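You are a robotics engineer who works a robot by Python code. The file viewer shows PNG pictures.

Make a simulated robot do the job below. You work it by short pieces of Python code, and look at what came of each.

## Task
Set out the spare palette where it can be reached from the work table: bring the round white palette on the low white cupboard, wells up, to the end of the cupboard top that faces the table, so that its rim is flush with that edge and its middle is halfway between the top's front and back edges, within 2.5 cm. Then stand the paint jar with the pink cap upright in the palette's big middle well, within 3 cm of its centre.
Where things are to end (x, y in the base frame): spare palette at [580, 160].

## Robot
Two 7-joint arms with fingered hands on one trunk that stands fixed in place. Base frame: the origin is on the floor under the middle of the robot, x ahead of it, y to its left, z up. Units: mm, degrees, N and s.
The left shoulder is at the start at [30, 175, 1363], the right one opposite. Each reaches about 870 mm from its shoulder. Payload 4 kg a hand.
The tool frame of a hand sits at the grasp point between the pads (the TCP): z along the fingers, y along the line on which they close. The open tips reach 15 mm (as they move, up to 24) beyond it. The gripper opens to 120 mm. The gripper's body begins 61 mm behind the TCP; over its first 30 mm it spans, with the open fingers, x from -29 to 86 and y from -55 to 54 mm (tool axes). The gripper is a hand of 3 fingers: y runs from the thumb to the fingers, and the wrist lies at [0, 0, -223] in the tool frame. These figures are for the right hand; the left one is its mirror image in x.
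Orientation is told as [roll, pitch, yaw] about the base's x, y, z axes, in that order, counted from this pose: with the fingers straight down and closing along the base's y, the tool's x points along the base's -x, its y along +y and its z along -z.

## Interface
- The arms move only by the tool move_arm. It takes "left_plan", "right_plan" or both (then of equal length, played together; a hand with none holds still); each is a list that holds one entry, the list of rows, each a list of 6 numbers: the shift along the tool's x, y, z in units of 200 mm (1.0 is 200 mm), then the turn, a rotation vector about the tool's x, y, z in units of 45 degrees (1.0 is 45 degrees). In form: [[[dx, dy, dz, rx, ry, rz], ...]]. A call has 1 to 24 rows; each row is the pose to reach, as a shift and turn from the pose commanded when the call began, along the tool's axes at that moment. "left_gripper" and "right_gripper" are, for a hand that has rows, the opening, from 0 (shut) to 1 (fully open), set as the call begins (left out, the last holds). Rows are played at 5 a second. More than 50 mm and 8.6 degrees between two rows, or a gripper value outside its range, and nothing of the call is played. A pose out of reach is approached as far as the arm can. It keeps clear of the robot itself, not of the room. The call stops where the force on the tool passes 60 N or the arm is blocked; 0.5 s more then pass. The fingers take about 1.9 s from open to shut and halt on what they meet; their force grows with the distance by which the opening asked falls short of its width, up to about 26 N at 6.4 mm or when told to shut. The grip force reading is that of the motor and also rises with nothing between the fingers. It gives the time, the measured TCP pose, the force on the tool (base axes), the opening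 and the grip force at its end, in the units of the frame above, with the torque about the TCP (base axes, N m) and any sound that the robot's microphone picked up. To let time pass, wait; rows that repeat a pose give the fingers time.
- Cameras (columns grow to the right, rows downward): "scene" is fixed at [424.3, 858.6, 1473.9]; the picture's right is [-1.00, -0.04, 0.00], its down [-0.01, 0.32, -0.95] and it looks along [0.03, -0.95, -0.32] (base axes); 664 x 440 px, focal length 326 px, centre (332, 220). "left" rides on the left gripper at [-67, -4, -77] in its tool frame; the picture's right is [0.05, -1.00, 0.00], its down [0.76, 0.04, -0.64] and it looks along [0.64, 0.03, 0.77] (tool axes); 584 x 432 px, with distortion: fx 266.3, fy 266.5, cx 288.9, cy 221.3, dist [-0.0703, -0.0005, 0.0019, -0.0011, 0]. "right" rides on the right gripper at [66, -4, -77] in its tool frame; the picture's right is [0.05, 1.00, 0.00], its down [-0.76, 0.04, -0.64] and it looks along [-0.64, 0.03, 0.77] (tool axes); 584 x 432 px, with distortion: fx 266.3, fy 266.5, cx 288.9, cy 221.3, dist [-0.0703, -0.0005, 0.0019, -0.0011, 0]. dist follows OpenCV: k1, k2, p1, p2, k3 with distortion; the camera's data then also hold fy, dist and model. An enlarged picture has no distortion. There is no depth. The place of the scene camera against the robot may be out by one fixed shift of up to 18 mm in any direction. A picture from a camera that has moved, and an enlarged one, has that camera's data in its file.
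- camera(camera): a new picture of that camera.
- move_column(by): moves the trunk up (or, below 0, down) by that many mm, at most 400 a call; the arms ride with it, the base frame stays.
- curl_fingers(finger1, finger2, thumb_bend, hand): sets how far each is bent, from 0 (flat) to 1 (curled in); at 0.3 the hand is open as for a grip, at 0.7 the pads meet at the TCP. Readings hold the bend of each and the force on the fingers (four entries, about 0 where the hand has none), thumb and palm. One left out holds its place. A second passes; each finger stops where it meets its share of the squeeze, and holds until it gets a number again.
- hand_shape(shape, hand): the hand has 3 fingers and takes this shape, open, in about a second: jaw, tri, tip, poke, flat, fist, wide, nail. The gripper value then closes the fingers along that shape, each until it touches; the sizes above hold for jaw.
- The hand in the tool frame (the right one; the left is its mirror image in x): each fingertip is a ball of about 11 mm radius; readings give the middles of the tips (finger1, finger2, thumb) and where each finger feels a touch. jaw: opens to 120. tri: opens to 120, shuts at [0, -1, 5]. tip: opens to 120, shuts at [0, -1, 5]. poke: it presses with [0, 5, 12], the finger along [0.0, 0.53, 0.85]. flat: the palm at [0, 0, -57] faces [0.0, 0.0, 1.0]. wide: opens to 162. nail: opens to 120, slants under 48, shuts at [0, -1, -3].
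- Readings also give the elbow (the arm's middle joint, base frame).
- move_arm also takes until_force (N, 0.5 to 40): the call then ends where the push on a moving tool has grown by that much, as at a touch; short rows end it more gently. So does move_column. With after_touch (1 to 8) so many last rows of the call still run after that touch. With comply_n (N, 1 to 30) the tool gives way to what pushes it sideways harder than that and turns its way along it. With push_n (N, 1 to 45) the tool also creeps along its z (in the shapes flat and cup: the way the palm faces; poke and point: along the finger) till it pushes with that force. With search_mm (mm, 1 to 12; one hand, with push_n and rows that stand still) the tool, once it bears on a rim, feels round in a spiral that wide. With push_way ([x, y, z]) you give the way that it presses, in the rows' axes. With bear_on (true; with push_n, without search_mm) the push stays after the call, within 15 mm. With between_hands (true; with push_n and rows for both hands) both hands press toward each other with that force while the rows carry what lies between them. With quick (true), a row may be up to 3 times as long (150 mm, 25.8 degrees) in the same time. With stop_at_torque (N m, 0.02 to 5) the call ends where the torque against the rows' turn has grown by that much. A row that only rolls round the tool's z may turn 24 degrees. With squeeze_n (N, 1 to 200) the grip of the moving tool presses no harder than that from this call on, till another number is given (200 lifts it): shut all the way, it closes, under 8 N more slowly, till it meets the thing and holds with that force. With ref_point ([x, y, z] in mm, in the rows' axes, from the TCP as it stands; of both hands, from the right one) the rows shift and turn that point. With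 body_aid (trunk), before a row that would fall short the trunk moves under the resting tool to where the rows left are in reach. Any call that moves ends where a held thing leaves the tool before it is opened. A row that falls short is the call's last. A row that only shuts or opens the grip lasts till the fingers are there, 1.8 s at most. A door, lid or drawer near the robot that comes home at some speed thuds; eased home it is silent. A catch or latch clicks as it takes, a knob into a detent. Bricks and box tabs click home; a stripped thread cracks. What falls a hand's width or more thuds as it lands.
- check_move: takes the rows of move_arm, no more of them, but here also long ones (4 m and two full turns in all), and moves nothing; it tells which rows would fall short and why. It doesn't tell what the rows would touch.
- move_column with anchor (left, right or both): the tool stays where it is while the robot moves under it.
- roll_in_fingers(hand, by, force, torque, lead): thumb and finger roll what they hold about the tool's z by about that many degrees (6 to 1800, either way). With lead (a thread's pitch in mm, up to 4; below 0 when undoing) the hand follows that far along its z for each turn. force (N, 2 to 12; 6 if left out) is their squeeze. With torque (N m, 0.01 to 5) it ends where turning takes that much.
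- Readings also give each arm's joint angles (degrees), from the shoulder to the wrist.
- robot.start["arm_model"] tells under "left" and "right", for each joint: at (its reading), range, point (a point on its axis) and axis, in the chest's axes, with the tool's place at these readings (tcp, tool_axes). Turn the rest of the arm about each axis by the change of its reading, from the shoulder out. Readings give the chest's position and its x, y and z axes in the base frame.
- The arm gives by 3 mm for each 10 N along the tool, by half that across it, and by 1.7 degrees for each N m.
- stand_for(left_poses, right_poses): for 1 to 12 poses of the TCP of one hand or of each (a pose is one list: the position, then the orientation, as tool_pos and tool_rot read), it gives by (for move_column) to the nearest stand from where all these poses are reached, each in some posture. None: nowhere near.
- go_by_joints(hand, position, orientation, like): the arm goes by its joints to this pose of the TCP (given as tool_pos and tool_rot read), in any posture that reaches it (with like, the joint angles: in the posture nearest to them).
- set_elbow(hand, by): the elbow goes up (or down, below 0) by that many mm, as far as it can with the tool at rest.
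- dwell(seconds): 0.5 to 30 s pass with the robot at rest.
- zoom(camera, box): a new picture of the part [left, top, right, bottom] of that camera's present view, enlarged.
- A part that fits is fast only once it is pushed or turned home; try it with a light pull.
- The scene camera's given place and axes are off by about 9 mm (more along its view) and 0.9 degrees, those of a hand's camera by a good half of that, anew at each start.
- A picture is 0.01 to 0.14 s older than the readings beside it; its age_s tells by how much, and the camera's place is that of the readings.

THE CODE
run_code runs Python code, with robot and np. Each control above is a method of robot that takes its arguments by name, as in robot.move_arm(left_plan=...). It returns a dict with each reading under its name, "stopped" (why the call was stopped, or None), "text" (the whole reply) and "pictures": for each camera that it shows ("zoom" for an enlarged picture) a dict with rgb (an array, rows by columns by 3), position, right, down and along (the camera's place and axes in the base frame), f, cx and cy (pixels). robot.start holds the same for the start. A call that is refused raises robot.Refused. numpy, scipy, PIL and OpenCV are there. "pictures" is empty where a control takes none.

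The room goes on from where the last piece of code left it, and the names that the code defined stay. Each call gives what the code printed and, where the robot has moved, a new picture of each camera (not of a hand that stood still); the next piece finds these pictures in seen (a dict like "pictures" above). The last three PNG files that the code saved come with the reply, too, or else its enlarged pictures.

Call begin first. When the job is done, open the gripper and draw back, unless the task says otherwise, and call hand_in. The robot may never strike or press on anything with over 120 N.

Request:
begin()

```text
The code runs in /workdir/runs/start0.
time: 0.0
left_tool_pos: [420.2, 155.1, 1524.3]
left_tool_rot: [0.1, 0.0, -0.1]
left_wrist_force: [-0.1, -0.3, 0.7]
left_wrist_torque: [0.03, 0.02, 0.01]
left_grip_width: 119.8
left_finger_force: 0.0
left_shape: jaw
left_bend: [0.3, 0.3, 0.3]
left_finger forces: [0.0, 0.1, 0.0, 0.0, 0.0, 0.0]
left_fingertips: [[-14.3, 71.4, 4.4], [15.0, 71.5, 4.8], [0.1, -72.5, 3.5]]
left_joint angles: [-17.5, 13.2, 4.7, 76.5, -19.8, 97.7, 110.8]
left_elbow: [135.6, 248.0, 1670.4]
right_tool_pos: [329.5, -188.4, 1611.6]
right_tool_rot: [0.0, 0.0, 0.0]
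right_wrist_force: [0.4, 0.0, -0.4]
right_wrist_torque: [-0.03, 0.03, 0.0]
right_grip_width: 120.0
right_finger_force: 0.1
right_shape: jaw
right_bend: [0.3, 0.3, 0.3]
right_finger forces: [0.0, 0.0, 0.0, 0.0, 0.0, 0.0]
right_fingertips: [[14.8, 70.4, 5.1], [-14.6, 70.5, 5.5], [0.2, -71.7, 3.0]]
right_joint angles: [-12.6, 1.9, 14.6, 72.9, -19.9, 113.5, -69.4]
right_elbow: [69.7, -269.5, 1676.8]
trunk travel left (down, up): [-425.0, 115.0]
chest position: [-0.3, 0.7, 1363.1]
chest axes: [[1.0, -0.0002, -0.0003], [0.0002, 1.0, 0.0], [0.0003, 0.0, 1.0]]
at 0 s; pictures: scene, right, left
```

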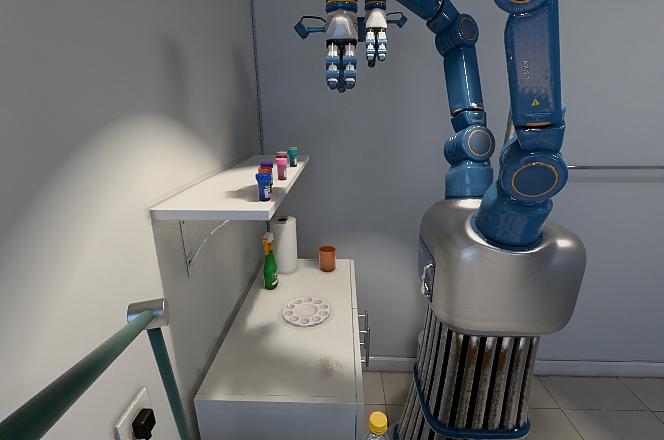

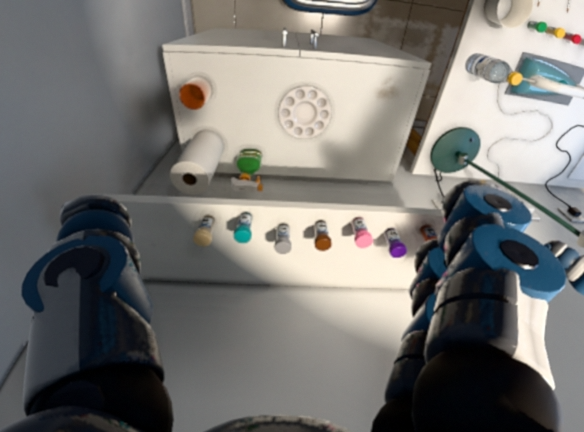

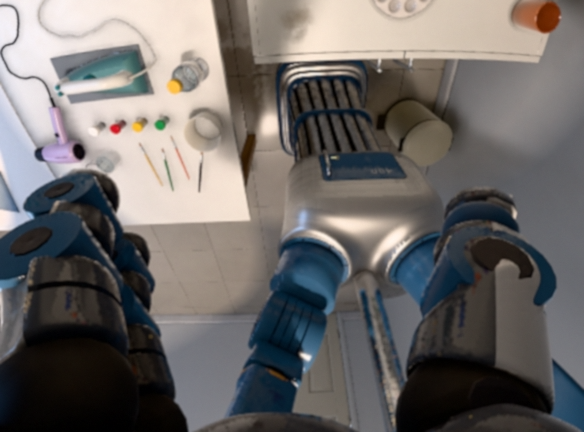

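```python
import json
for k,v in robot.start.items():
    if k not in ('pictures',): print(k, ':', v if k!='text' else '')
for c,p in robot.start['pictures'].items():
    print(c, {k:(v if k!='rgb' else v.shape) for k,v in p.items()})
z1=robot.zoom(camera='scene', box=[180,200,400,420])
z2=robot.zoom(camera='scene', box=[230,130,330,220])
z3=robot.zoom(camera='right', box=[150,20,450,280])
print(z1['text'])
```

```text
stopped : None
text : 
time : 0.0
left_tool_pos : [420.2, 155.1, 1524.3]
left_tool_rot : [0.1, 0.0, -0.1]
left_wrist_force : [-0.1, -0.3, 0.7]
left_wrist_torque : [0.03, 0.02, 0.01]
left_grip_width : 119.8
left_finger_force : 0.0
left_shape : jaw
left_bend : [0.3, 0.3, 0.3]
left_finger forces : [0.0, 0.1, 0.0, 0.0, 0.0, 0.0]
left_fingertips : [[-14.3, 71.4, 4.4], [15.0, 71.5, 4.8], [0.1, -72.5, 3.5]]
left_joint angles : [-17.5, 13.2, 4.7, 76.5, -19.8, 97.7, 110.8]
left_elbow : [135.6, 248.0, 1670.4]
right_tool_pos : [329.5, -188.4, 1611.6]
right_tool_rot : [0.0, 0.0, 0.0]
right_wrist_force : [0.4, 0.0, -0.4]
right_wrist_torque : [-0.03, 0.03, 0.0]
right_grip_width : 120.0
right_finger_force : 0.1
right_shape : jaw
right_bend : [0.3, 0.3, 0.3]
right_finger forces : [0.0, 0.0, 0.0, 0.0, 0.0, 0.0]
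right_fingertips : [[14.8, 70.4, 5.1], [-14.6, 70.5, 5.5], [0.2, -71.7, 3.0]]
right_joint angles : [-12.6, 1.9, 14.6, 72.9, -19.9, 113.5, -69.4]
right_elbow : [69.7, -269.5, 1676.8]
trunk travel left (down, up) : [-425.0, 115.0]
chest position : [-0.3, 0.7, 1363.1]
chest axes : [[1.0, -0.0002, -0.0003], [0.0002, 1.0, 0.0], [0.0003, 0.0, 1.0]]
arm_model : {'left': {'at': [-17.48, 13.21, 4.74, 76.49, -19.79, 97.73, 110.77], 'range': [[-129.0, 129.0], [-84.0, 118.0], [-147.0, 147.0], [2.0, 147.0], [-164.0, 164.0], [-115.0, 115.0], [-172.0, 172.0]], 'point': [[29.7, 120.1, -150.1], [29.6, 175.0, 0.2], [51.4, 201.9, 93.9], [134.5, 249.3, 309.3], [225.6, 227.8, 356.1], [419.2, 154.4, 384.3], [419.2, 154.4, 314.3]], 'axis': [[-0.0003, 0.3429, 0.9394], [0.3005, 0.896, -0.327], [-0.2177, -0.2693, -0.9381], [0.3762, 0.8637, -0.3353], [-0.9266, 0.3512, -0.1349], [0.3544, 0.9351, 0.0002], [-0.0003, 0.0, 1.0]], 'slides': [False, False, False, False, False, False, False], 'tcp': [419.3, 154.4, 161.7], 'tool_axes': [[-1.0, -0.0001, -0.0003], [-0.0001, 1.0, 0.0], [0.0003, 0.0, -1.0]]}, 'right': {'at': [-12.6, 1.87, 14.61, 72.86, -19.92, 113.51, -69.44], 'range': [[-129.0, 129.0], [-84.0, 118.0], [-147.0, 147.0], [2.0, 147.0], [-164.0, 164.0], [-115.0, 115.0], [-172.0, 172.0]], 'point': [[29.7, -120.2, -150.1], [29.6, -175.0, 0.2], [32.8, -208.6, 94.2], [72.1, -271.0, 318.1], [148.2, -255.6, 388.3], [327.6, -188.4, 471.7], [327.6, -188.4, 401.7]], 'axis': [[0.0003, 0.3429, -0.9394], [-0.2182, 0.9168, 0.3346], [0.0316, -0.3361, 0.9413], [-0.4572, 0.8326, 0.3126], [0.8587, 0.3217, 0.3991], [-0.3509, 0.9364, 0.0002], [0.0001, 0.0002, -1.0]], 'slides': [False, False, False, False, False, False, False], 'tcp': [327.6, -188.4, 249.1], 'tool_axes': [[-1.0, 0.0003, -0.0001], [0.0003, 1.0, 0.0002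], [0.0001, 0.0002, -1.0]]}}
scene {'position': array([ 424.3,  858.6, 1473.9]), 'right': array([-0.9994, -0.0358,  0.    ]), 'down': array([-0.0115,  0.3204, -0.9472]), 'along': array([ 0.0339, -0.9466, -0.3206]), 'f': 325.5, 'cx': 332.0, 'cy': 220.0, 'age_s': 0.044, 'rgb': (440, 664, 3)}
right {'position': array([ 262. , -191.6, 1689.3]), 'right': array([-0.0525,  0.9987,  0.0011]), 'down': array([0.7651, 0.0396, 0.6427]), 'along': array([ 0.6417,  0.0346, -0.7661]), 'f': 266.3, 'cx': 288.9, 'cy': 221.3, 'fy': 266.5, 'dist': array([-0.0703, -0.0005,  0.0019, -0.0011,  0.    ]), 'model': 'radial', 'age_s': 0.033, 'rgb': (432, 584, 3)}
left {'position': array([ 486. ,  151.1, 1601.7]), 'right': array([-5.650e-02, -9.984e-01,  7.000e-04]), 'down': array([-0.765 ,  0.0438,  0.6425]), 'along': array([-0.6416,  0.0358, -0.7662]), 'f': 266.3, 'cx': 288.9, 'cy': 221.3, 'fy': 266.5, 'dist': array([-0.0703, -0.0005,  0.0019, -0.0011,  0.    ]), 'model': 'radial', 'age_s': 0.046, 'rgb': (432, 584, 3)}
2.00 times; it has an f, cx and cy of its own
at 0 s; pictures: 002_zoom.png, 003_zoom.png, 004_zoom.png
```

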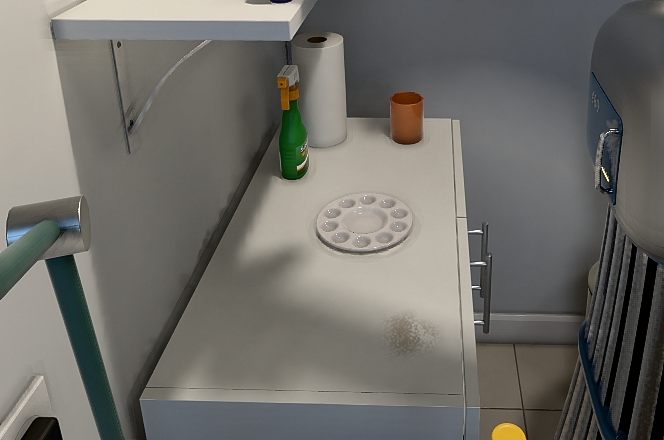

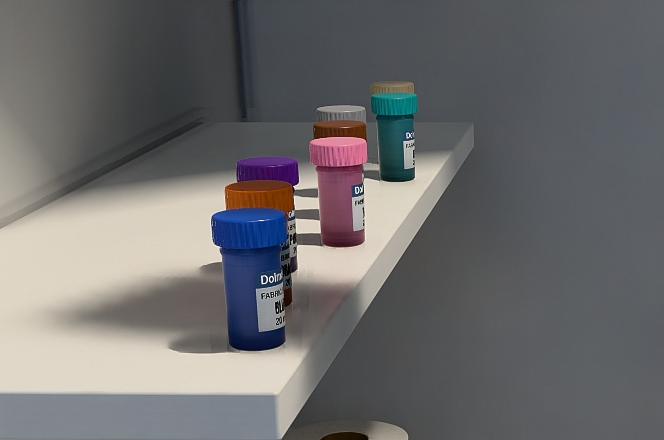

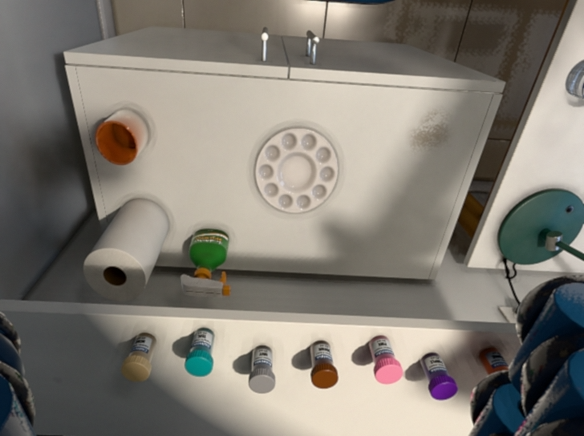

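```python
import cv2
from PIL import Image, ImageDraw
from scipy.spatial.transform import Rotation as Rot
np.set_printoptions(precision=1, suppress=True, linewidth=160)
def ray(p,u,v):
    fx=p['f']; fy=p.get('fy',fx)
    if 'dist' in p and p['dist'] is not None and np.any(p['dist']):
        K=np.array([[fx,0,p['cx']],[0,fy,p['cy']],[0,0,1.]])
        n=cv2.undistortPoints(np.array([[[u,v]]],float),K,np.array(p['dist'],float))[0,0]
    else: n=np.array([(u-p['cx'])/fx,(v-p['cy'])/fy])
    d=n[0]*np.array(p['right'])+n[1]*np.array(p['down'])+np.array(p['along'])
    return np.array(p['position'],float), d/np.linalg.norm(d)
def proj(p,X):
    X=np.atleast_2d(np.array(X,float))-p['position']
    c=np.stack([X@p['right'],X@p['down'],X@p['along']],1)
    fx=p['f']; fy=p.get('fy',fx)
    K=np.array([[fx,0,p['cx']],[0,fy,p['cy']],[0,0,1.]])
    d=np.array(p['dist'],float) if 'dist' in p and p['dist'] is not None else np.zeros(5)
    return cv2.projectPoints(c,np.zeros(3),np.zeros(3),K,d)[0][:,0,:]
def onz(p,u,v,z):
    o,d=ray(p,u,v); return o+d*(z-o[2])/d[2]
def tri(*obs):
    A=np.zeros((3,3));b=np.zeros(3);R=[]
    for p,u,v in obs:
        o,d=ray(p,u,v);M=np.eye(3)-np.outer(d,d);A+=M;b+=M@o;R.append((o,M))
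    X=np.linalg.solve(A,b)
    return X,[round(float(np.linalg.norm(M@(X-o))),1) for o,M in R]
S0=robot.start['pictures']
Z1=z1['pictures']['zoom'];Z2=z2['pictures']['zoom'];Z3=z3['pictures']['zoom']
print({k:v for k,v in Z1.items() if k!='rgb'})
print('palette',tri((Z1,364,219),(Z3,297,170)))
print('front-left corner (top)',tri((Z1,465,395),(Z3,503,93)))
print('back-left corner',tri((Z1,141,399),(Z3,432,280)))
print('front-right corner',tri((Z1,452,119),(Z3,66,64)))
print('pink cap',tri((Z2,338,144),(Z3,388,373)))
print('purple cap',tri((Z2,267,163),(Z3,443,390)))
print('brown cap',tri((Z2,339,126),(Z3,325,378)))
print('teal cap',tri((Z2,394,97),(Z3,199,365)))
print('cup',tri((Z1,407,98),(Z3,117,142)))
print('towel',tri((Z1,317,39),(Z3,115,275)))
```

```text
{'position': array([ 424.3,  858.6, 1473.9]), 'right': array([-1., -0.,  0.]), 'down': array([-0. ,  0.3, -0.9]), 'along': array([ 0. , -0.9, -0.3]), 'f': 651.0, 'cx': 416.0, 'cy': 40.0, 'age_s': 0.044}
palette (array([ 543.7, -122.4,  805.1]), [7.8, 7.8])
front-left corner (top) (array([382.1, 244. , 808.8]), [4.4, 4.4])
back-left corner (array([790.4, 244.5, 788.1]), [0.2, 0.2])
front-right corner (array([ 382.7, -554.9,  795.7]), [6.4, 6.4])
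pink cap (array([ 594.4,  -36.5, 1343.2]), [2.2, 2.2])
purple cap (array([ 618.2,   36.4, 1343.8]), [1.9, 1.9])
brown cap (array([ 606.8, -108.9, 1343.2]), [2.6, 2.6])
teal cap (array([ 594.9, -256.5, 1343.1]), [3.6, 3.6])
cup (array([ 484.6, -456. ,  891.5]), [6.9, 6.9])
towel (array([ 679.1, -458.3, 1024.3]), [6.1, 6.1])
at 0 s; pictures: none, as the robot has not moved
```

```python
o,d=ray(Z2,343,238); t=(-36.5-o[1])/d[1]; print('jar bottom',o+t*d)
zs=1281
for uv in [(275,393),(473,123),(205,123)]: print(onz(Z2,*uv,zs))
for uv in [(0,307),(250,318),(510,328)]: print('edge R',onz(Z3,*uv,zs))
print(onz(S0['scene'],150,210,zs))
for uv in [(255,170),(340,170),(297,128),(297,213)]: print('pal',onz(Z3,*uv,810))
print(robot.stand_for(right_poses=[[544,-122,810,0,0,0],[580,160,810,0,0,0]]))
print(robot.stand_for(left_poses=[[544,-122,810,0,0,180],[580,160,810,0,0,180]]))
```

```text
jar bottom [ 595.8  -36.5 1291.2]
[ 575.7  233.  1281. ]
[ 581.1 -615.  1281. ]
[ 827.2 -606.2 1281. ]
edge R [ 565.4 -500.6 1281. ]
edge R [ 566.3 -200.7 1281. ]
edge R [ 565.1  124.6 1281. ]
[ 816.8  238.9 1281. ]
pal [ 538.6 -208.6  810. ]
pal [529.5 -34.2 810. ]
pal [ 455.9 -129.8  810. ]
pal [ 625.1 -113.9  810. ]
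{'stopped': None, 'text': 'by: None', 'by': None, 'pictures': {}}
{'stopped': None, 'text': 'by: -300.0', 'by': -300.0, 'pictures': {}}
at 0 s; pictures: scene
```

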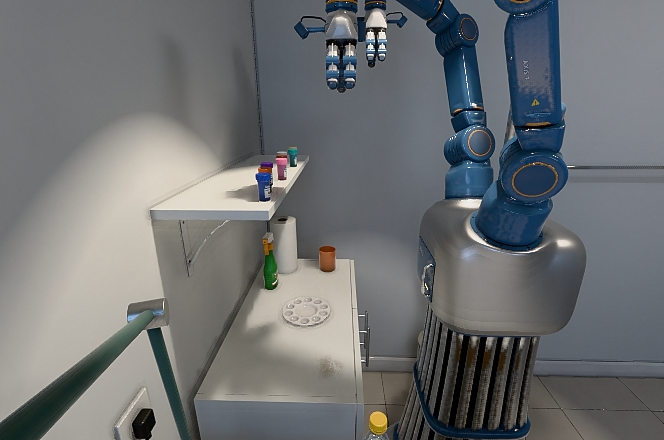

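```python
R0=np.diag([-1.,1,-1])
def Rm(rpy): return Rot.from_euler('xyz',rpy,degrees=True).as_matrix()@R0
def rpy_of(R): return Rot.from_matrix(R@R0).as_euler('xyz',degrees=True)
last=dict(robot.start)
def upd(r):
    global last
    for k,v in r.items():
        if k not in('pictures','text'): last[k]=v
    return r
def pose(h): return np.array(last[h+'_tool_pos'],float), Rm(last[h+'_tool_rot'])
def show(r,h='left'):
    print('t',r.get('time'),'stopped',r['stopped'],'| pos',r.get(h+'_tool_pos'),'rot',r.get(h+'_tool_rot'),'F',r.get(h+'_wrist_force'),'T',r.get(h+'_wrist_torque'),'w',r.get(h+'_grip_width'),'gf',r.get(h+'_finger_force'))
    print('   elbow',r.get(h+'_elbow'),'q',r.get(h+'_joint angles'),'chest',r.get('chest position'), {k:v for k,v in r.items() if 'sound' in k})
def mkrows(h,P,R=None,step=40,astep=7,base=None,nmin=1):
    p0,Ra=base if base is not None else pose(h)
    R=Ra if R is None else R
    dp=Ra.T@(np.array(P,float)-p0); rv=Rot.from_matrix(Ra.T@R).as_rotvec(degrees=True)
    n=max(nmin,int(np.ceil(np.linalg.norm(dp)/step)),int(np.ceil(np.linalg.norm(rv)/astep)))
    return [list(dp*(i/n)/200)+list(rv*(i/n)/45) for i in range(1,n+1)]
def goto(h,P,rpy=None,step=40,astep=7,grip=None,hold=0,quiet=False,**kw):
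    R=pose(h)[1] if rpy is None else (Rm(rpy) if np.ndim(rpy)==1 else rpy)
    while True:
        rows=mkrows(h,P,R,step,astep)
        done=len(rows)+hold<=24
        rows=rows+[rows[-1]]*hold if done else rows[:min(20,len(rows)-1)]
        a={h+'_plan':[[list(map(float,x)) for x in rows]]}
        if grip is not None: a[h+'_gripper']=grip
        r=upd(robot.move_arm(**a,**kw))
        if done or r['stopped']: break
    if not quiet: show(r,h)
    return r
def chk(h,P,rpy):
    rows=mkrows(h,P,Rm(rpy),step=60,astep=12)
    if len(rows)>24: rows=mkrows(h,P,Rm(rpy),step=200,astep=30)
    r=robot.check_move(**{h+'_plan':[[list(map(float,x)) for x in rows]]}); print(r['text']); return r
AM=robot.start['arm_model']
def fk(h,q,chest=None):
    m=AM[h]; T=np.eye(4); pts=[]
    for i in range(7):
        pt=np.array(m['point'][i]); ax=np.array(m['axis'][i]); ax/=np.linalg.norm(ax)
        pts.append(T[:3,:3]@pt+T[:3,3])
        Ri=Rot.from_rotvec(ax*np.radians(q[i]-m['at'][i])).as_matrix()
        Ti=np.eye(4);Ti[:3,:3]=Ri;Ti[:3,3]=pt-Ri@pt;T=T@Ti
    pts.append(T[:3,:3]@np.array(m['tcp'])+T[:3,3])
    c=np.array(last['chest position'] if chest is None else chest)
    return np.array(pts)+c, T[:3,:3]@np.array(m['tool_axes']).T
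r=goto('left',[330,170,1560],[0,0,-90])
r=goto('left',[330,170,1560],[0,0,-180])
print(r['text'])
```

```text
t 3.0 stopped None | pos [329.1, 169.2, 1559.5] rot [0.2, -0.2, -89.8] F [-0.1, 0.1, 0.0] T [0.03, 0.01, -0.04] w 119.8 gf 0.0
   elbow [58.1, 276.0, 1681.9] q [-15.4, -1.0, 10.9, 86.8, -18.2, 102.5, 23.7] chest [-0.7, 0.7, 1363.1] {}
t 6.0 stopped None | pos [330.0, 170.5, 1560.5] rot [0.1, -0.3, 180.0] F [0.0, 0.3, 0.3] T [0.0, 0.02, 0.02] w 119.8 gf 0.0
   elbow [57.7, 274.8, 1681.6] q [-15.8, -0.7, 10.3, 86.3, -18.1, 103.0, -66.7] chest [-0.4, 0.7, 1363.1] {}
time: 6.0
left_tool_pos: [330.0, 170.5, 1560.5]
left_tool_rot: [0.1, -0.3, 180.0]
left_wrist_force: [0.0, 0.3, 0.3]
left_wrist_torque: [0.0, 0.02, 0.02]
left_grip_width: 119.8
left_finger_force: 0.0
left_shape: jaw
left_bend: [0.3, 0.3, 0.3]
left_finger forces: [0.0, 0.0, 0.0, 0.1, 0.0, 0.0]
left_fingertips: [[-14.3, 71.4, 4.4], [15.0, 71.5, 4.8], [0.1, -72.5, 3.5]]
left_joint angles: [-15.8, -0.7, 10.3, 86.3, -18.1, 103.0, -66.7]
left_elbow: [57.7, 274.8, 1681.6]
right_tool_pos: [329.9, -188.4, 1611.3]
right_tool_rot: [0.0, 0.0, 0.0]
right_wrist_force: [0.3, 0.3, 0.5]
right_wrist_torque: [0.01, 0.02, 0.02]
right_grip_width: 120.0
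right_finger_force: 0.1
right_shape: jaw
right_bend: [0.3, 0.3, 0.3]
right_finger forces: [0.0, 0.0, 0.1, 0.0, 0.0, 0.0]
right_fingertips: [[14.8, 70.4, 5.1], [-14.6, 70.5, 5.5], [0.2, -71.7, 3.0]]
right_joint angles: [-12.6, 1.9, 14.6, 72.9, -19.9, 113.5, -69.5]
right_elbow: [69.7, -269.5, 1676.8]
left joints allow a turn about the tool's z of: [100.0, -230.0]
trunk travel left (down, up): [-425.0, 115.0]
chest position: [-0.4, 0.7, 1363.1]
chest axes: [[1.0, -0.0001, -0.0002], [0.0001, 1.0, 0.0], [0.0002, 0.0, 1.0]]
at 6 s; pictures: scene, left
```

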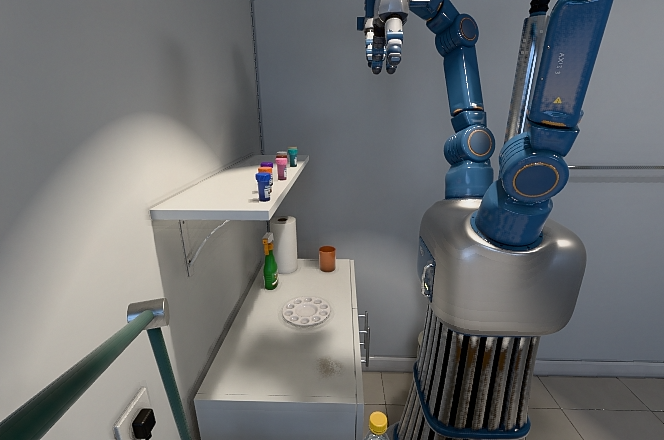

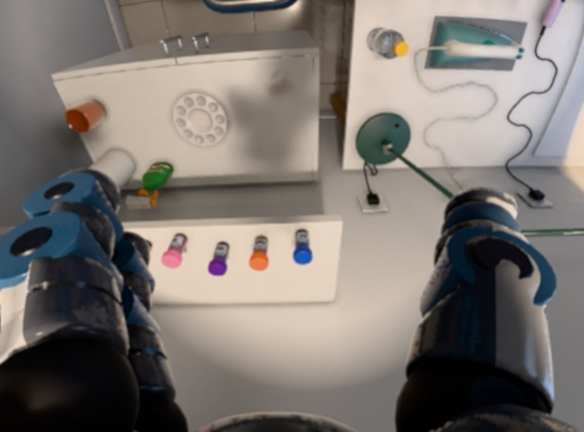

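```python
L1=seen['left']
LZ1=robot.zoom(camera='left',box=[140,190,350,310])['pictures']['zoom']
r=upd(robot.move_column(by=-300)); show(r); show(r,'right')
r=goto('left',[340,120,1080],[0,0,180])
```

```text
t 10.2 stopped None | pos [330.7, 169.8, 1262.1] rot [0.1, -0.2, 180.0] F [-0.2, 0.2, 0.4] T [0.02, -0.03, 0.04] w 119.8 gf 0.0
   elbow [59.1, 276.5, 1384.6] q [-16.6, -0.7, 9.4, 86.5, -18.1, 102.8, -66.7] chest [1.2, 0.1, 1065.8] {}
t 10.2 stopped None | pos [328.5, -187.8, 1311.0] rot [0.0, 0.0, 0.0] F [-0.1, -0.1, -0.4] T [0.02, -0.03, -0.01] w 120.0 gf 0.0
   elbow [71.5, -270.7, 1385.1] q [-12.6, 1.7, 14.5, 73.3, -19.8, 113.2, -69.5] chest [1.2, 0.1, 1065.8] {}
t 11.8 stopped None | pos [339.6, 120.7, 1078.9] rot [-0.1, 0.0, -180.0] F [-0.1, 0.6, 0.3] T [0.03, -0.05, 0.01] w 119.8 gf 0.0
   elbow [83.3, 270.7, 1385.0] q [-15.2, 3.1, 8.2, 117.9, -20.3, 68.5, -57.4] chest [1.2, 0.1, 1065.7] {}
at 12 s; pictures: scene, right, left, 011_zoom.png
```

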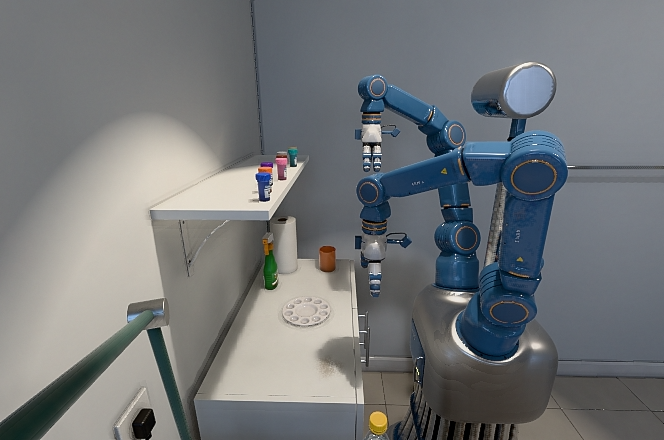

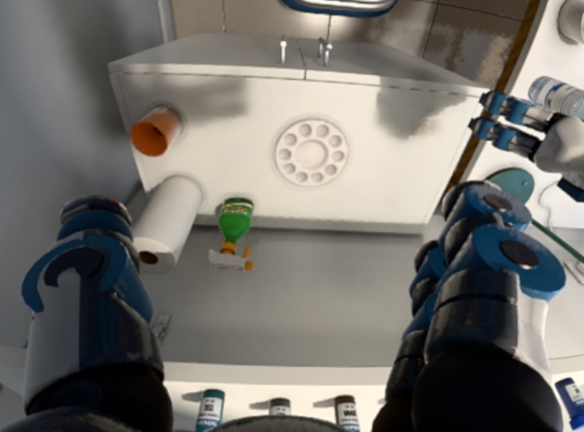

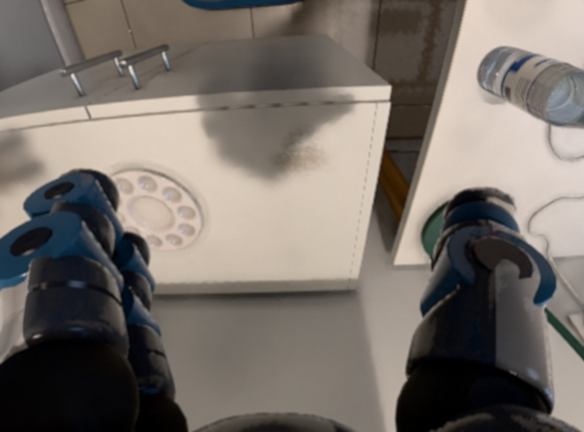

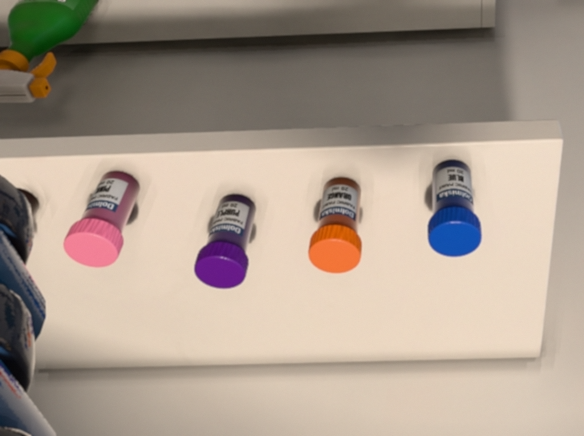

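```python
L2=seen['left']; Rr2=seen['right']
r=goto('right',[290,-340,1330],[0,0,0])
r=goto('left',[450,200,950],[0,0,180])
L3=robot.camera(camera='left')['pictures']['left']
Image.fromarray(L3['rgb']).resize((1168,864),Image.LANCZOS).save('L3.png')
r=goto('left',[490,-115,920],[0,0,180])
L4=robot.camera(camera='left')['pictures']['left']
LZ4=robot.zoom(camera='left',box=[180,100,400,270])['pictures']['zoom']
Image.fromarray(LZ4['rgb']).save('LZ4.png')
```

```text
t 13.6 stopped None | pos [290.2, -340.4, 1330.8] rot [0.2, 0.0, 0.1] F [-0.6, 0.1, -0.5] T [0.02, 0.03, 0.02] w 120.0 gf 0.0
   elbow [41.7, -252.3, 1389.2] q [63.1, -8.7, 52.2, 65.2, -14.0, 115.5, -107.7] chest [0.4, -0.2, 1062.2] {}
t 15.1 stopped None | pos [450.0, 201.1, 948.0] rot [0.0, 0.0, -180.0] F [-0.1, -0.4, 0.0] T [0.03, 0.0, 0.05] w 119.8 gf 0.1
   elbow [197.0, 271.0, 1338.2] q [-1.9, 23.9, -0.3, 108.0, -25.8, 51.6, -71.6] chest [-0.0, -0.1, 1062.3] {}
t 17.2 stopped None | pos [489.9, -115.7, 922.2] rot [-0.2, -0.1, -179.9] F [-0.2, -0.2, 0.3] T [-0.03, -0.01, 0.02] w 119.8 gf 0.0
   elbow [288.5, 86.9, 1257.3] q [-30.0, 56.5, 5.6, 75.5, -24.4, 62.1, -42.3] chest [0.4, -0.0, 1062.3] {}
at 17 s; pictures: scene, right, left, L3.png, LZ4.png
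```

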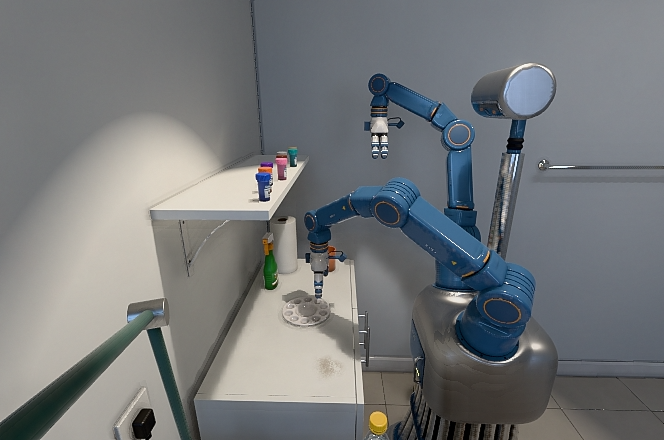

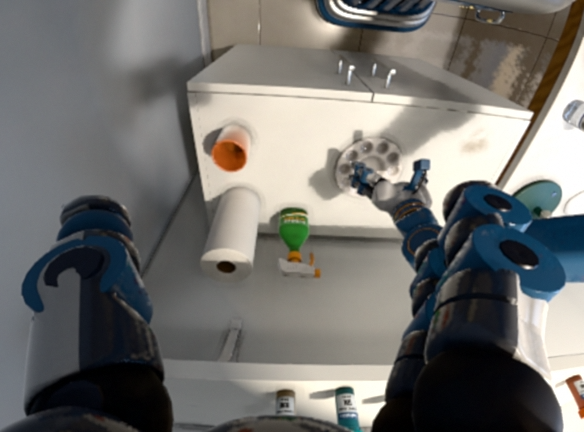

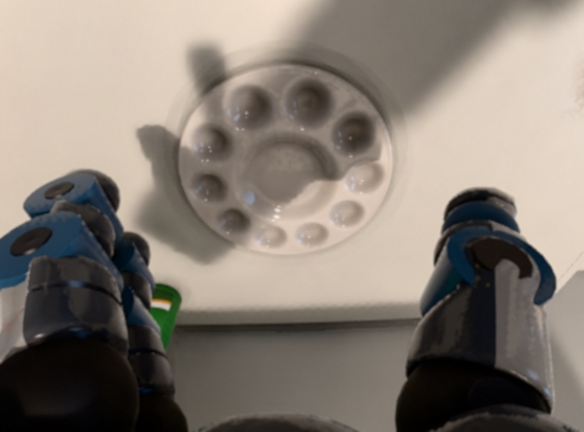

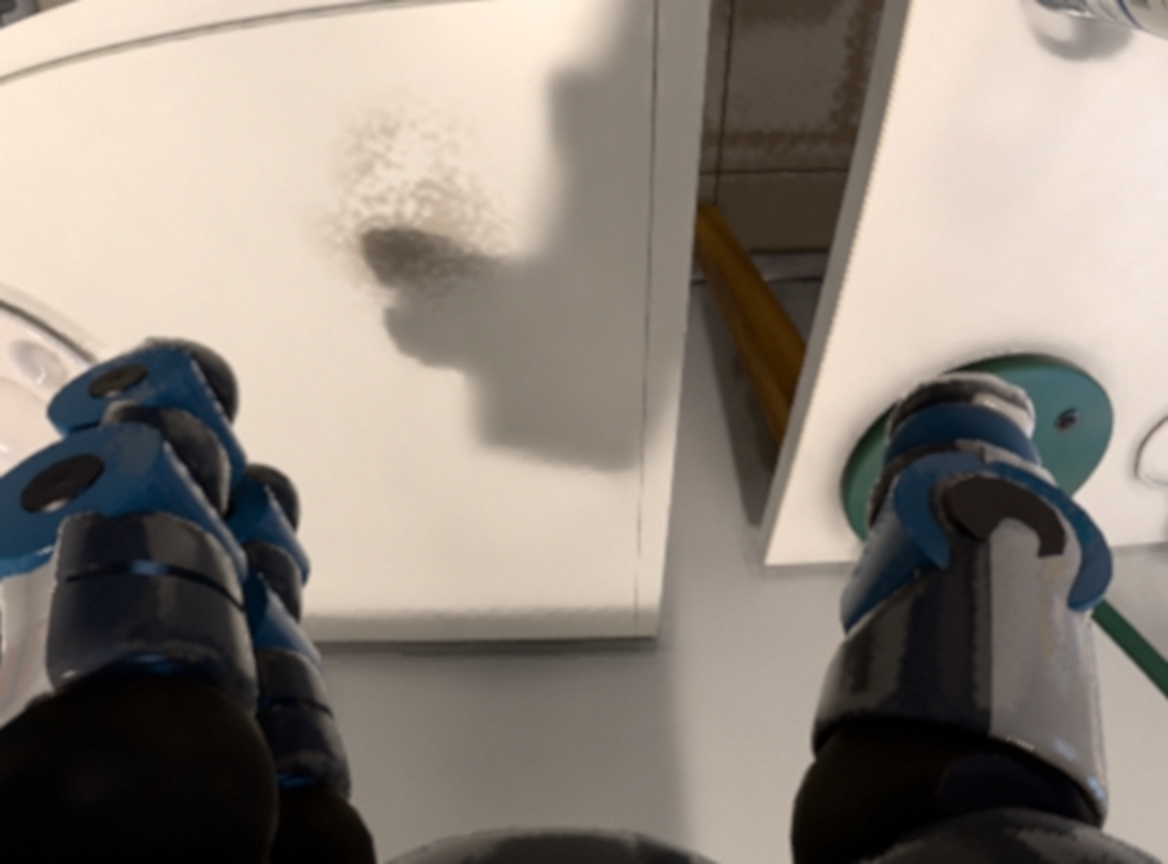

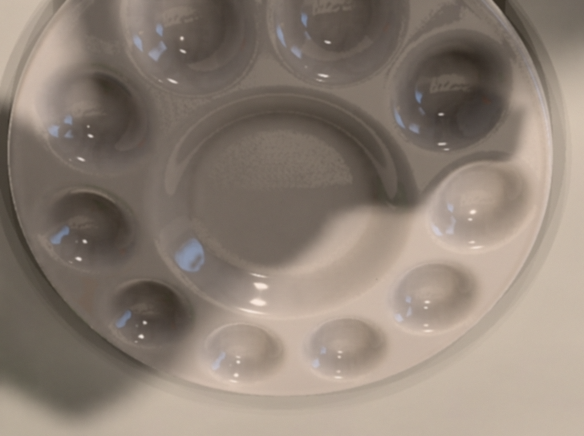

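```python
SZ=robot.zoom(camera='scene',box=[270,285,345,335])['pictures']['zoom']
Image.fromarray(SZ['rgb']).save('SZ.png')
r=goto('left',[400,-115,860],[0,0,180])
L5=robot.camera(camera='left')['pictures']['left']
LZ5=robot.zoom(camera='left',box=[180,190,400,355])['pictures']['zoom']
Image.fromarray(LZ5['rgb']).save('LZ5.png')
Image.fromarray(L4['rgb']).crop((150,40,430,280)).resize((1120,960),Image.LANCZOS).save('L4.png')
```

```text
t 18.2 stopped None | pos [400.3, -114.4, 859.5] rot [0.0, 0.1, -180.0] F [0.2, -0.4, -0.4] T [-0.01, -0.02, 0.04] w 119.8 gf 0.1
   elbow [262.9, 78.2, 1283.8] q [-34.7, 52.7, 3.1, 99.4, -27.5, 43.6, -30.6] chest [0.4, -0.0, 1062.3] {}
at 18 s; pictures: scene, left, SZ.png, LZ5.png, L4.png
```

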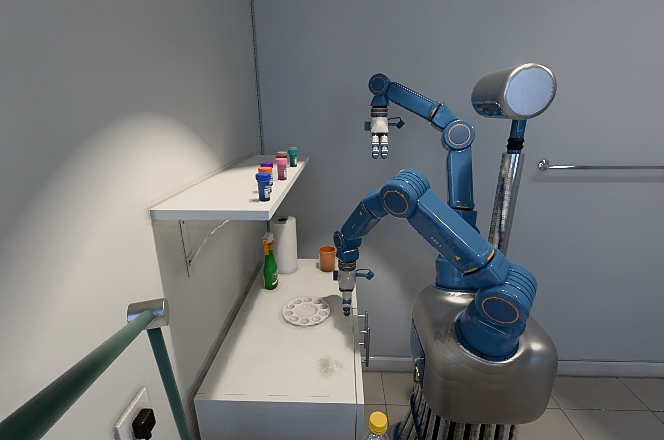

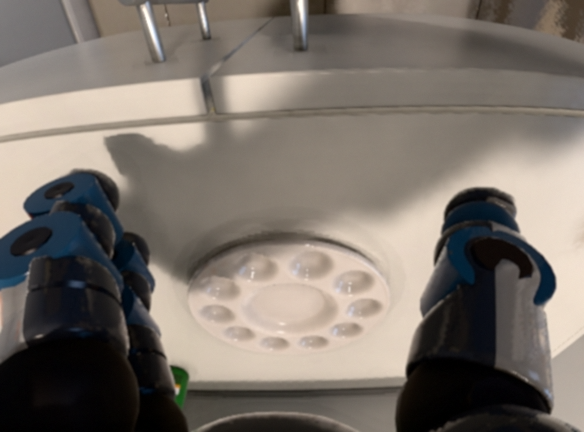

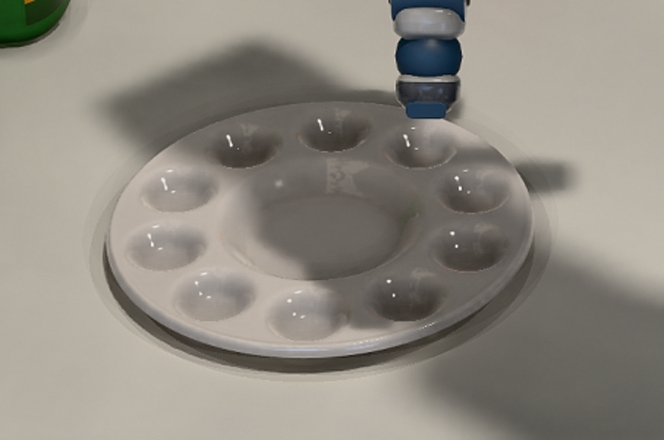

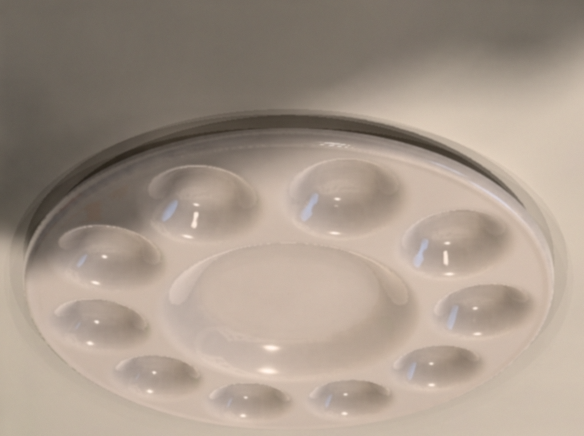

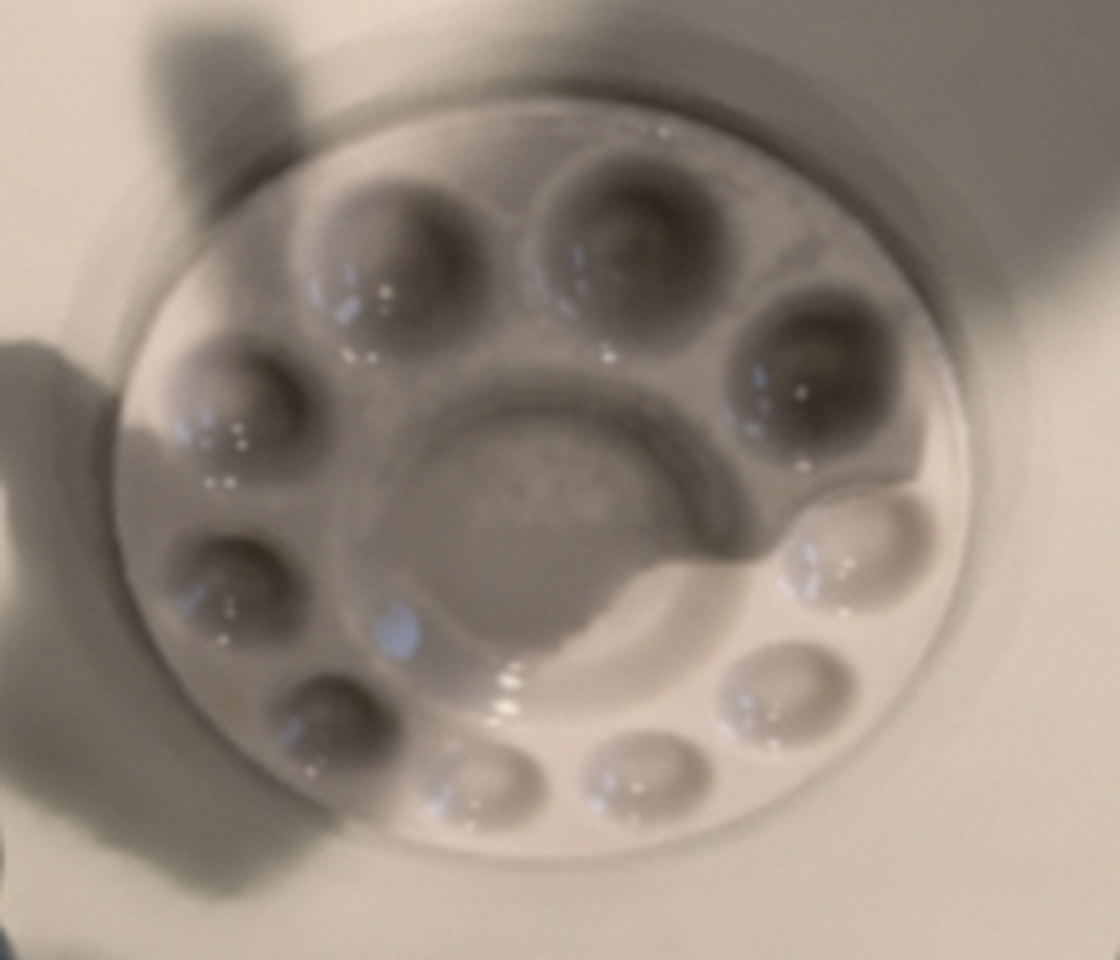

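```python
from scipy.optimize import least_squares
p4=[(150+u/4-0.375,40+v/4-0.375) for u,v in [(540,97),(300,160),(135,360),(114,490),(180,680),(340,820),(560,858),(780,805),(925,640),(971,460),(900,265),(740,140)]]
p5=[(290,128),(150,152),(50,220),(25,275),(70,360),(180,415),(300,430),(440,400),(530,335),(554,280),(520,205),(420,148)]
def fitc(obs,x0=(540,-120,812,85),fixz=None):
    def res(x):
        out=[]
        z=x[2] if fixz is None else fixz
        for p,pts in obs:
            for u,v in pts:
                X=onz(p,u,v,z); out.append(np.hypot(X[0]-x[0],X[1]-x[1])-x[3])
        return out
    s=least_squares(res,x0); return s.x, np.std(s.fun)
print(fitc([(L4,p4),(LZ5,p5)]))
for z in (805,810,815,820): print(z,fitc([(L4,p4)],fixz=z),fitc([(LZ5,p5)],fixz=z))
print('back-left',tri((L3,328.5,318),(L2,357,290),(L1,318,182)))
print('front-left',tri((L2,390,100),(L1,319,54)))
print('door gap',tri((L5,211,114),(L2,88,119)))
for uv in [(354,0),(344,160),(328.5,318),(160,320)]: print(onz(L3,*uv,800))
for uv in [(390,100),(391,86),(357,290),(250,92),(250,106)]: print(onz(L2,*uv,800))
print('middle well', [onz(LZ5,u,v,815) for u,v in [(165,305),(415,305),(290,243),(285,376)]])
```

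```text
(array([ 538.1, -121.3,  813.9,   85.2]), np.float64(1.2446987604564583))
805 (array([ 543.5, -122.1,  804.8,   90. ]), np.float64(1.066307477885029)) (array([ 553. , -121.7, 1798.1,   90.7]), np.float64(1.0669515991915426))
810 (array([ 540.4, -121.8,  812. ,   87.7]), np.float64(1.0388818729078628)) (array([ 544.7, -121.3,  819.6,   87.2]), np.float64(1.0263522232894762))
815 (array([ 537.3, -121.6,  812. ,   85.4]), np.float64(1.011456269259261)) (array([ 536.4, -120.9,  812.1,   83.8]), np.float64(0.9857528480414793))
820 (array([ 534.2, -121.4,  812. ,   83.1]), np.float64(0.984030665259558)) (array([ 528.1, -120.5,  812.9,   80.3]), np.float64(0.9451534714452849))
back-left (array([780.5, 249.3, 801.9]), [2.7, 1.6, 1.1])
front-left (array([369.9, 247.1, 810.9]), [2.8, 2.8])
door gap (array([ 371.3, -148.3,  813.1]), [1.0, 1.0])
[380.6 248.7 800. ]
[502.5 249.4 800. ]
[782.4 246.9 800. ]
[778.6 -33.4 800. ]
[375.4 249.5 800. ]
[358.2 247.9 800. ]
[783.9 251.6 800. ]
[358.   70.7 800. ]
[375.3  68.3 800. ]
middle well [array([ 528.3, -160.2,  815. ]), array([532.5, -80.3, 815. ]), array([ 498. , -118.7,  815. ]), array([ 577. , -124.4,  815. ])]
at 18 s; pictures: none, as the robot has not moved
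```

```python
r=goto('left',[470,-118,880],[0,0,180],grip=0.0,hold=8)
r=goto('left',[538,-119,850],[0,0,180],step=25,hold=2)
print(r['left_fingertips'])
chk('left',[580,162,820],[0,0,180])
SZ=robot.zoom(camera='scene',box=[265,270,355,330])['pictures']['zoom']
```

```text
t 20.7 stopped None | pos [470.3, -117.9, 878.3] rot [0.0, 0.0, -180.0] F [0.7, 0.4, -1.0] T [-0.04, 0.0, -0.01] w 66.8 gf 0.0
   elbow [289.6, 81.9, 1254.4] q [-30.2, 57.7, 4.8, 82.3, -26.0, 54.3, -38.9] chest [0.4, -0.0, 1062.3] {}
t 22.2 stopped None | pos [538.7, -120.2, 850.9] rot [0.0, 0.0, -180.0] F [0.8, 1.3, 0.4] T [0.01, 0.01, -0.01] w 20.2 gf 0.1
   elbow [319.4, 68.4, 1194.6] q [-26.4, 69.6, 5.2, 61.4, -25.7, 61.6, -46.6] chest [0.5, -0.1, 1062.3] {}
[[-14.5, 21.9, 5.0], [14.7, 21.7, 5.1], [-0.2, -22.1, 4.8]]
every row is in reach
left fingertips at the last pose, as now bent (base frame): [[564.0, 141.0, 816.0], [594.0, 141.0, 816.0], [579.0, 184.0, 818.0]]
at 22 s; pictures: scene, left, 030_zoom.png
```

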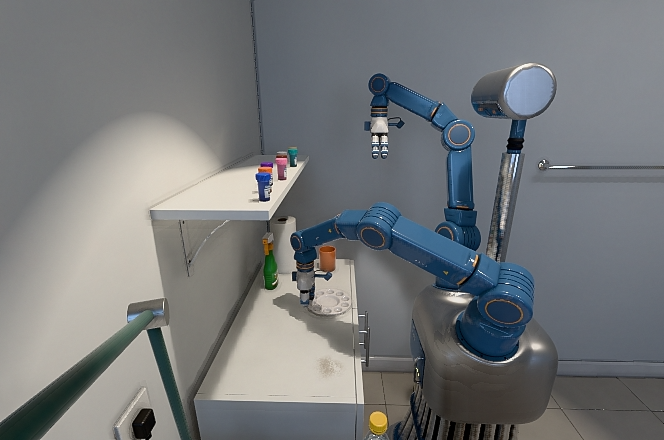

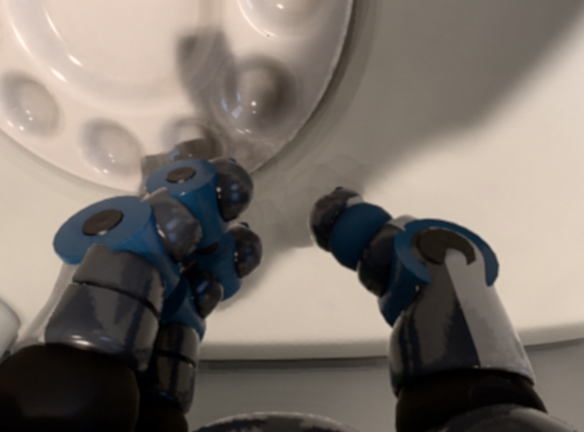

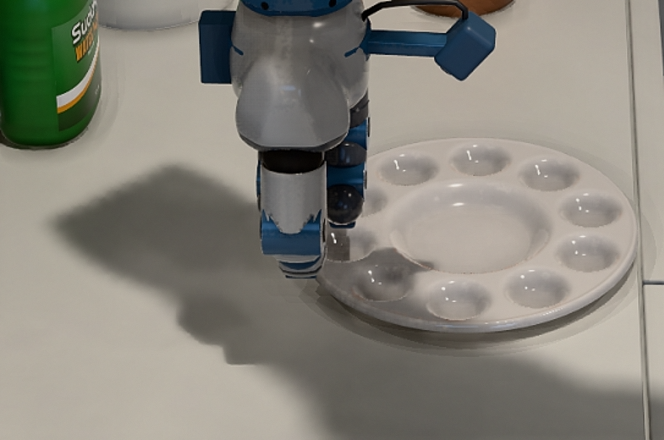

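```python
print(r['text'])
print({k:(list(v.keys()) if k=='pictures' else None) for k,v in r.items() if k=='pictures'})
Lx=seen['left']
r=goto('left',[538,-120,930],[0,0,180],step=25)
r=goto('left',[420,-160,930],[0,0,180],step=30,hold=2)
print(r['text'])
L6=robot.camera(camera='left')['pictures']['left']
SZ2=robot.zoom(camera='scene',box=[265,270,375,340])['pictures']['zoom']
```

```text
time: 22.2
left_tool_pos: [538.7, -120.2, 850.9]
left_tool_rot: [0.0, 0.0, -180.0]
left_wrist_force: [0.8, 1.3, 0.4]
left_mean force: [0.54, 0.13, 0.04]
left_wrist_torque: [0.01, 0.01, -0.01]
left_grip_width: 20.2
left_finger_force: 0.1
left_shape: jaw
left_bend: [0.62, 0.62, 0.64]
left_finger forces: [0.0, 0.0, 0.0, 0.0, 0.1, 0.0]
left_fingertips: [[-14.5, 21.9, 5.0], [14.7, 21.7, 5.1], [-0.2, -22.1, 4.8]]
left_joint angles: [-26.4, 69.6, 5.2, 61.4, -25.7, 61.6, -46.6]
left_elbow: [319.4, 68.4, 1194.6]
right_tool_pos: [291.0, -339.9, 1327.8]
right_tool_rot: [0.0, 0.0, -0.1]
right_wrist_force: [0.2, -0.3, 0.2]
right_mean force: [-0.26, -0.18, 0.08]
right_wrist_torque: [0.0, 0.01, 0.03]
right_grip_width: 120.0
right_finger_force: 0.1
right_shape: jaw
right_bend: [0.3, 0.3, 0.3]
right_finger forces: [0.0, 0.0, 0.1, 0.0, 0.0, 0.0]
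right_fingertips: [[14.8, 70.4, 5.1], [-14.6, 70.5, 5.5], [0.2, -71.7, 3.0]]
right_joint angles: [62.9, -8.8, 52.0, 65.5, -14.1, 115.4, -107.5]
right_elbow: [43.8, -253.8, 1388.5]
left joints allow a turn about the tool's z of: [140.0, -250.0]
trunk travel left (down, up): [-125.0, 415.0]
chest position: [0.5, -0.1, 1062.3]
chest axes: [[1.0, 0.0, -0.0004], [0.0, 1.0, 0.0001], [0.0004, -0.0001, 1.0]]
{'pictures': []}
t 24.1 stopped None | pos [536.0, -118.6, 929.0] rot [0.0, 0.0, -180.0] F [-0.1, -0.1, 0.6] T [-0.03, -0.06, -0.01] w 0.0 gf 26.1
   elbow [302.4, 72.3, 1223.6] q [-28.2, 63.5, 6.4, 59.0, -24.3, 70.3, -47.5] chest [0.5, -0.1, 1062.2] {}
t 25.7 stopped None | pos [420.9, -161.8, 931.8] rot [0.0, 0.0, -180.0] F [-0.2, 0.2, 1.3] T [0.0, 0.02, -0.02] w 0.0 gf 25.9
   elbow [256.9, 69.2, 1286.8] q [-37.2, 53.0, 6.9, 84.6, -24.1, 58.8, -32.5] chest [0.7, -0.0, 1062.2] {}
time: 25.7
left_tool_pos: [420.9, -161.8, 931.8]
left_tool_rot: [0.0, 0.0, -180.0]
left_wrist_force: [-0.2, 0.2, 1.3]
left_mean force: [-0.2, -0.13, 0.01]
left_wrist_torque: [0.0, 0.02, -0.02]
left_grip_width: 0.0
left_finger_force: 25.9
left_shape: jaw
left_bend: [0.74, 0.74, 0.7]
left_finger forces: [0.0, 0.1, 0.1, 0.0, 0.0, 0.0]
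left_fingertips: [[-17.9, 3.2, 3.9], [17.6, 3.3, 5.8], [-0.5, -5.1, 1.7]]
left_joint angles: [-37.2, 53.0, 6.9, 84.6, -24.1, 58.8, -32.5]
left_elbow: [256.9, 69.2, 1286.8]
right_tool_pos: [291.2, -339.8, 1327.8]
right_tool_rot: [0.0, 0.1, -0.1]
right_wrist_force: [0.4, 0.1, -0.4]
right_mean force: [-0.09, 0.15, -0.08]
right_wrist_torque: [0.01, 0.01, 0.0]
right_grip_width: 120.0
right_finger_force: 0.0
right_shape: jaw
right_bend: [0.3, 0.3, 0.3]
right_finger forces: [0.0, 0.0, 0.1, 0.0, 0.1, 0.1]
right_fingertips: [[14.8, 70.4, 5.1], [-14.6, 70.5, 5.5], [0.2, -71.7, 3.0]]
right_joint angles: [62.9, -8.8, 52.0, 65.5, -14.1, 115.4, -107.5]
right_elbow: [43.8, -253.8, 1388.5]
left joints allow a turn about the tool's z of: [160.0, -260.0]
trunk travel left (down, up): [-125.0, 415.0]
chest position: [0.7, -0.0, 1062.2]
chest axes: [[1.0, 0.0, -0.0006], [0.0, 1.0, 0.0], [0.0006, 0.0, 1.0]]
at 26 s; pictures: scene, left, 035_zoom.png
```

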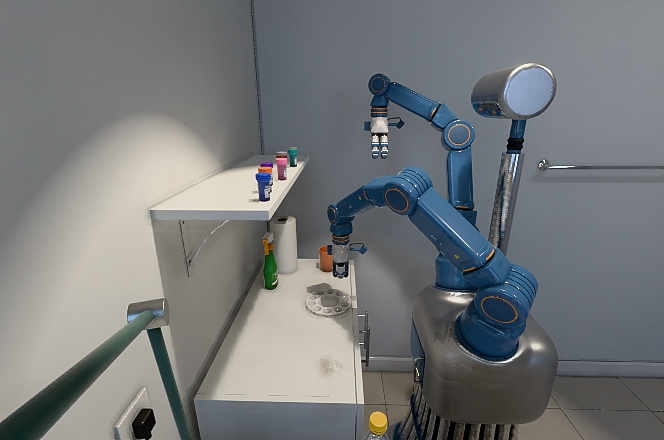

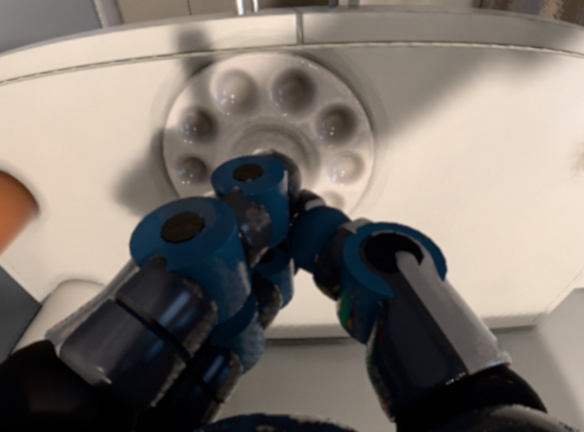

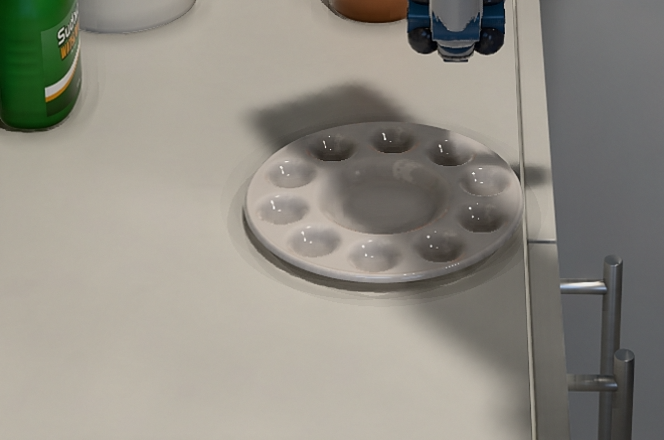

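```python
ps_old=[(105,245),(130,185),(220,120),(320,101),(480,135),(535,228),(480,315),(330,355),(180,330)]
SZold=None
p6=[(270,52),(215,63),(178,98),(163,145),(175,192),(325,67),(360,100),(373,145),(362,195)]
print(fitc([(L6,p6)],x0=(470,-180,814,85),fixz=814))
ps=[(246,205),(262,168),(320,131),(385,121),(470,135),(523,195),(480,260),(385,281),(290,262)]
print(fitc([(SZ2,ps)],x0=(470,-180,814,85),fixz=814))
print('scene old', onz(Z1,364.5,222,814))
r=goto('left',[420,-170,930],[0,0,180],grip=0.07,hold=10)
print(r['left_fingertips'])
L7=robot.camera(camera='left')['pictures']['left']
im=Image.fromarray(L7['rgb']).resize((1168,864),Image.LANCZOS); im.save('L7.png')
```

```text
(array([ 461. , -178.8,  814.9,   85.6]), np.float64(0.8527962602877147))
(array([ 472. , -169.6,  799.3,   85.4]), np.float64(1.6046148540332923))
scene old [ 548.  -104.3  814. ]
t 30.2 stopped None | pos [420.2, -167.1, 928.3] rot [0.0, 0.0, -180.0] F [-0.1, -1.0, -0.5] T [-0.02, -0.03, 0.05] w 9.0 gf 0.1
   elbow [258.3, 61.1, 1283.5] q [-37.7, 54.1, 7.0, 83.4, -24.0, 59.1, -32.2] chest [0.4, -0.0, 1062.3] {}
[[-15.5, 14.8, 5.5], [15.4, 14.6, 5.0], [-0.4, -15.7, 2.3]]
at 30 s; pictures: scene, left, L7.png
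```

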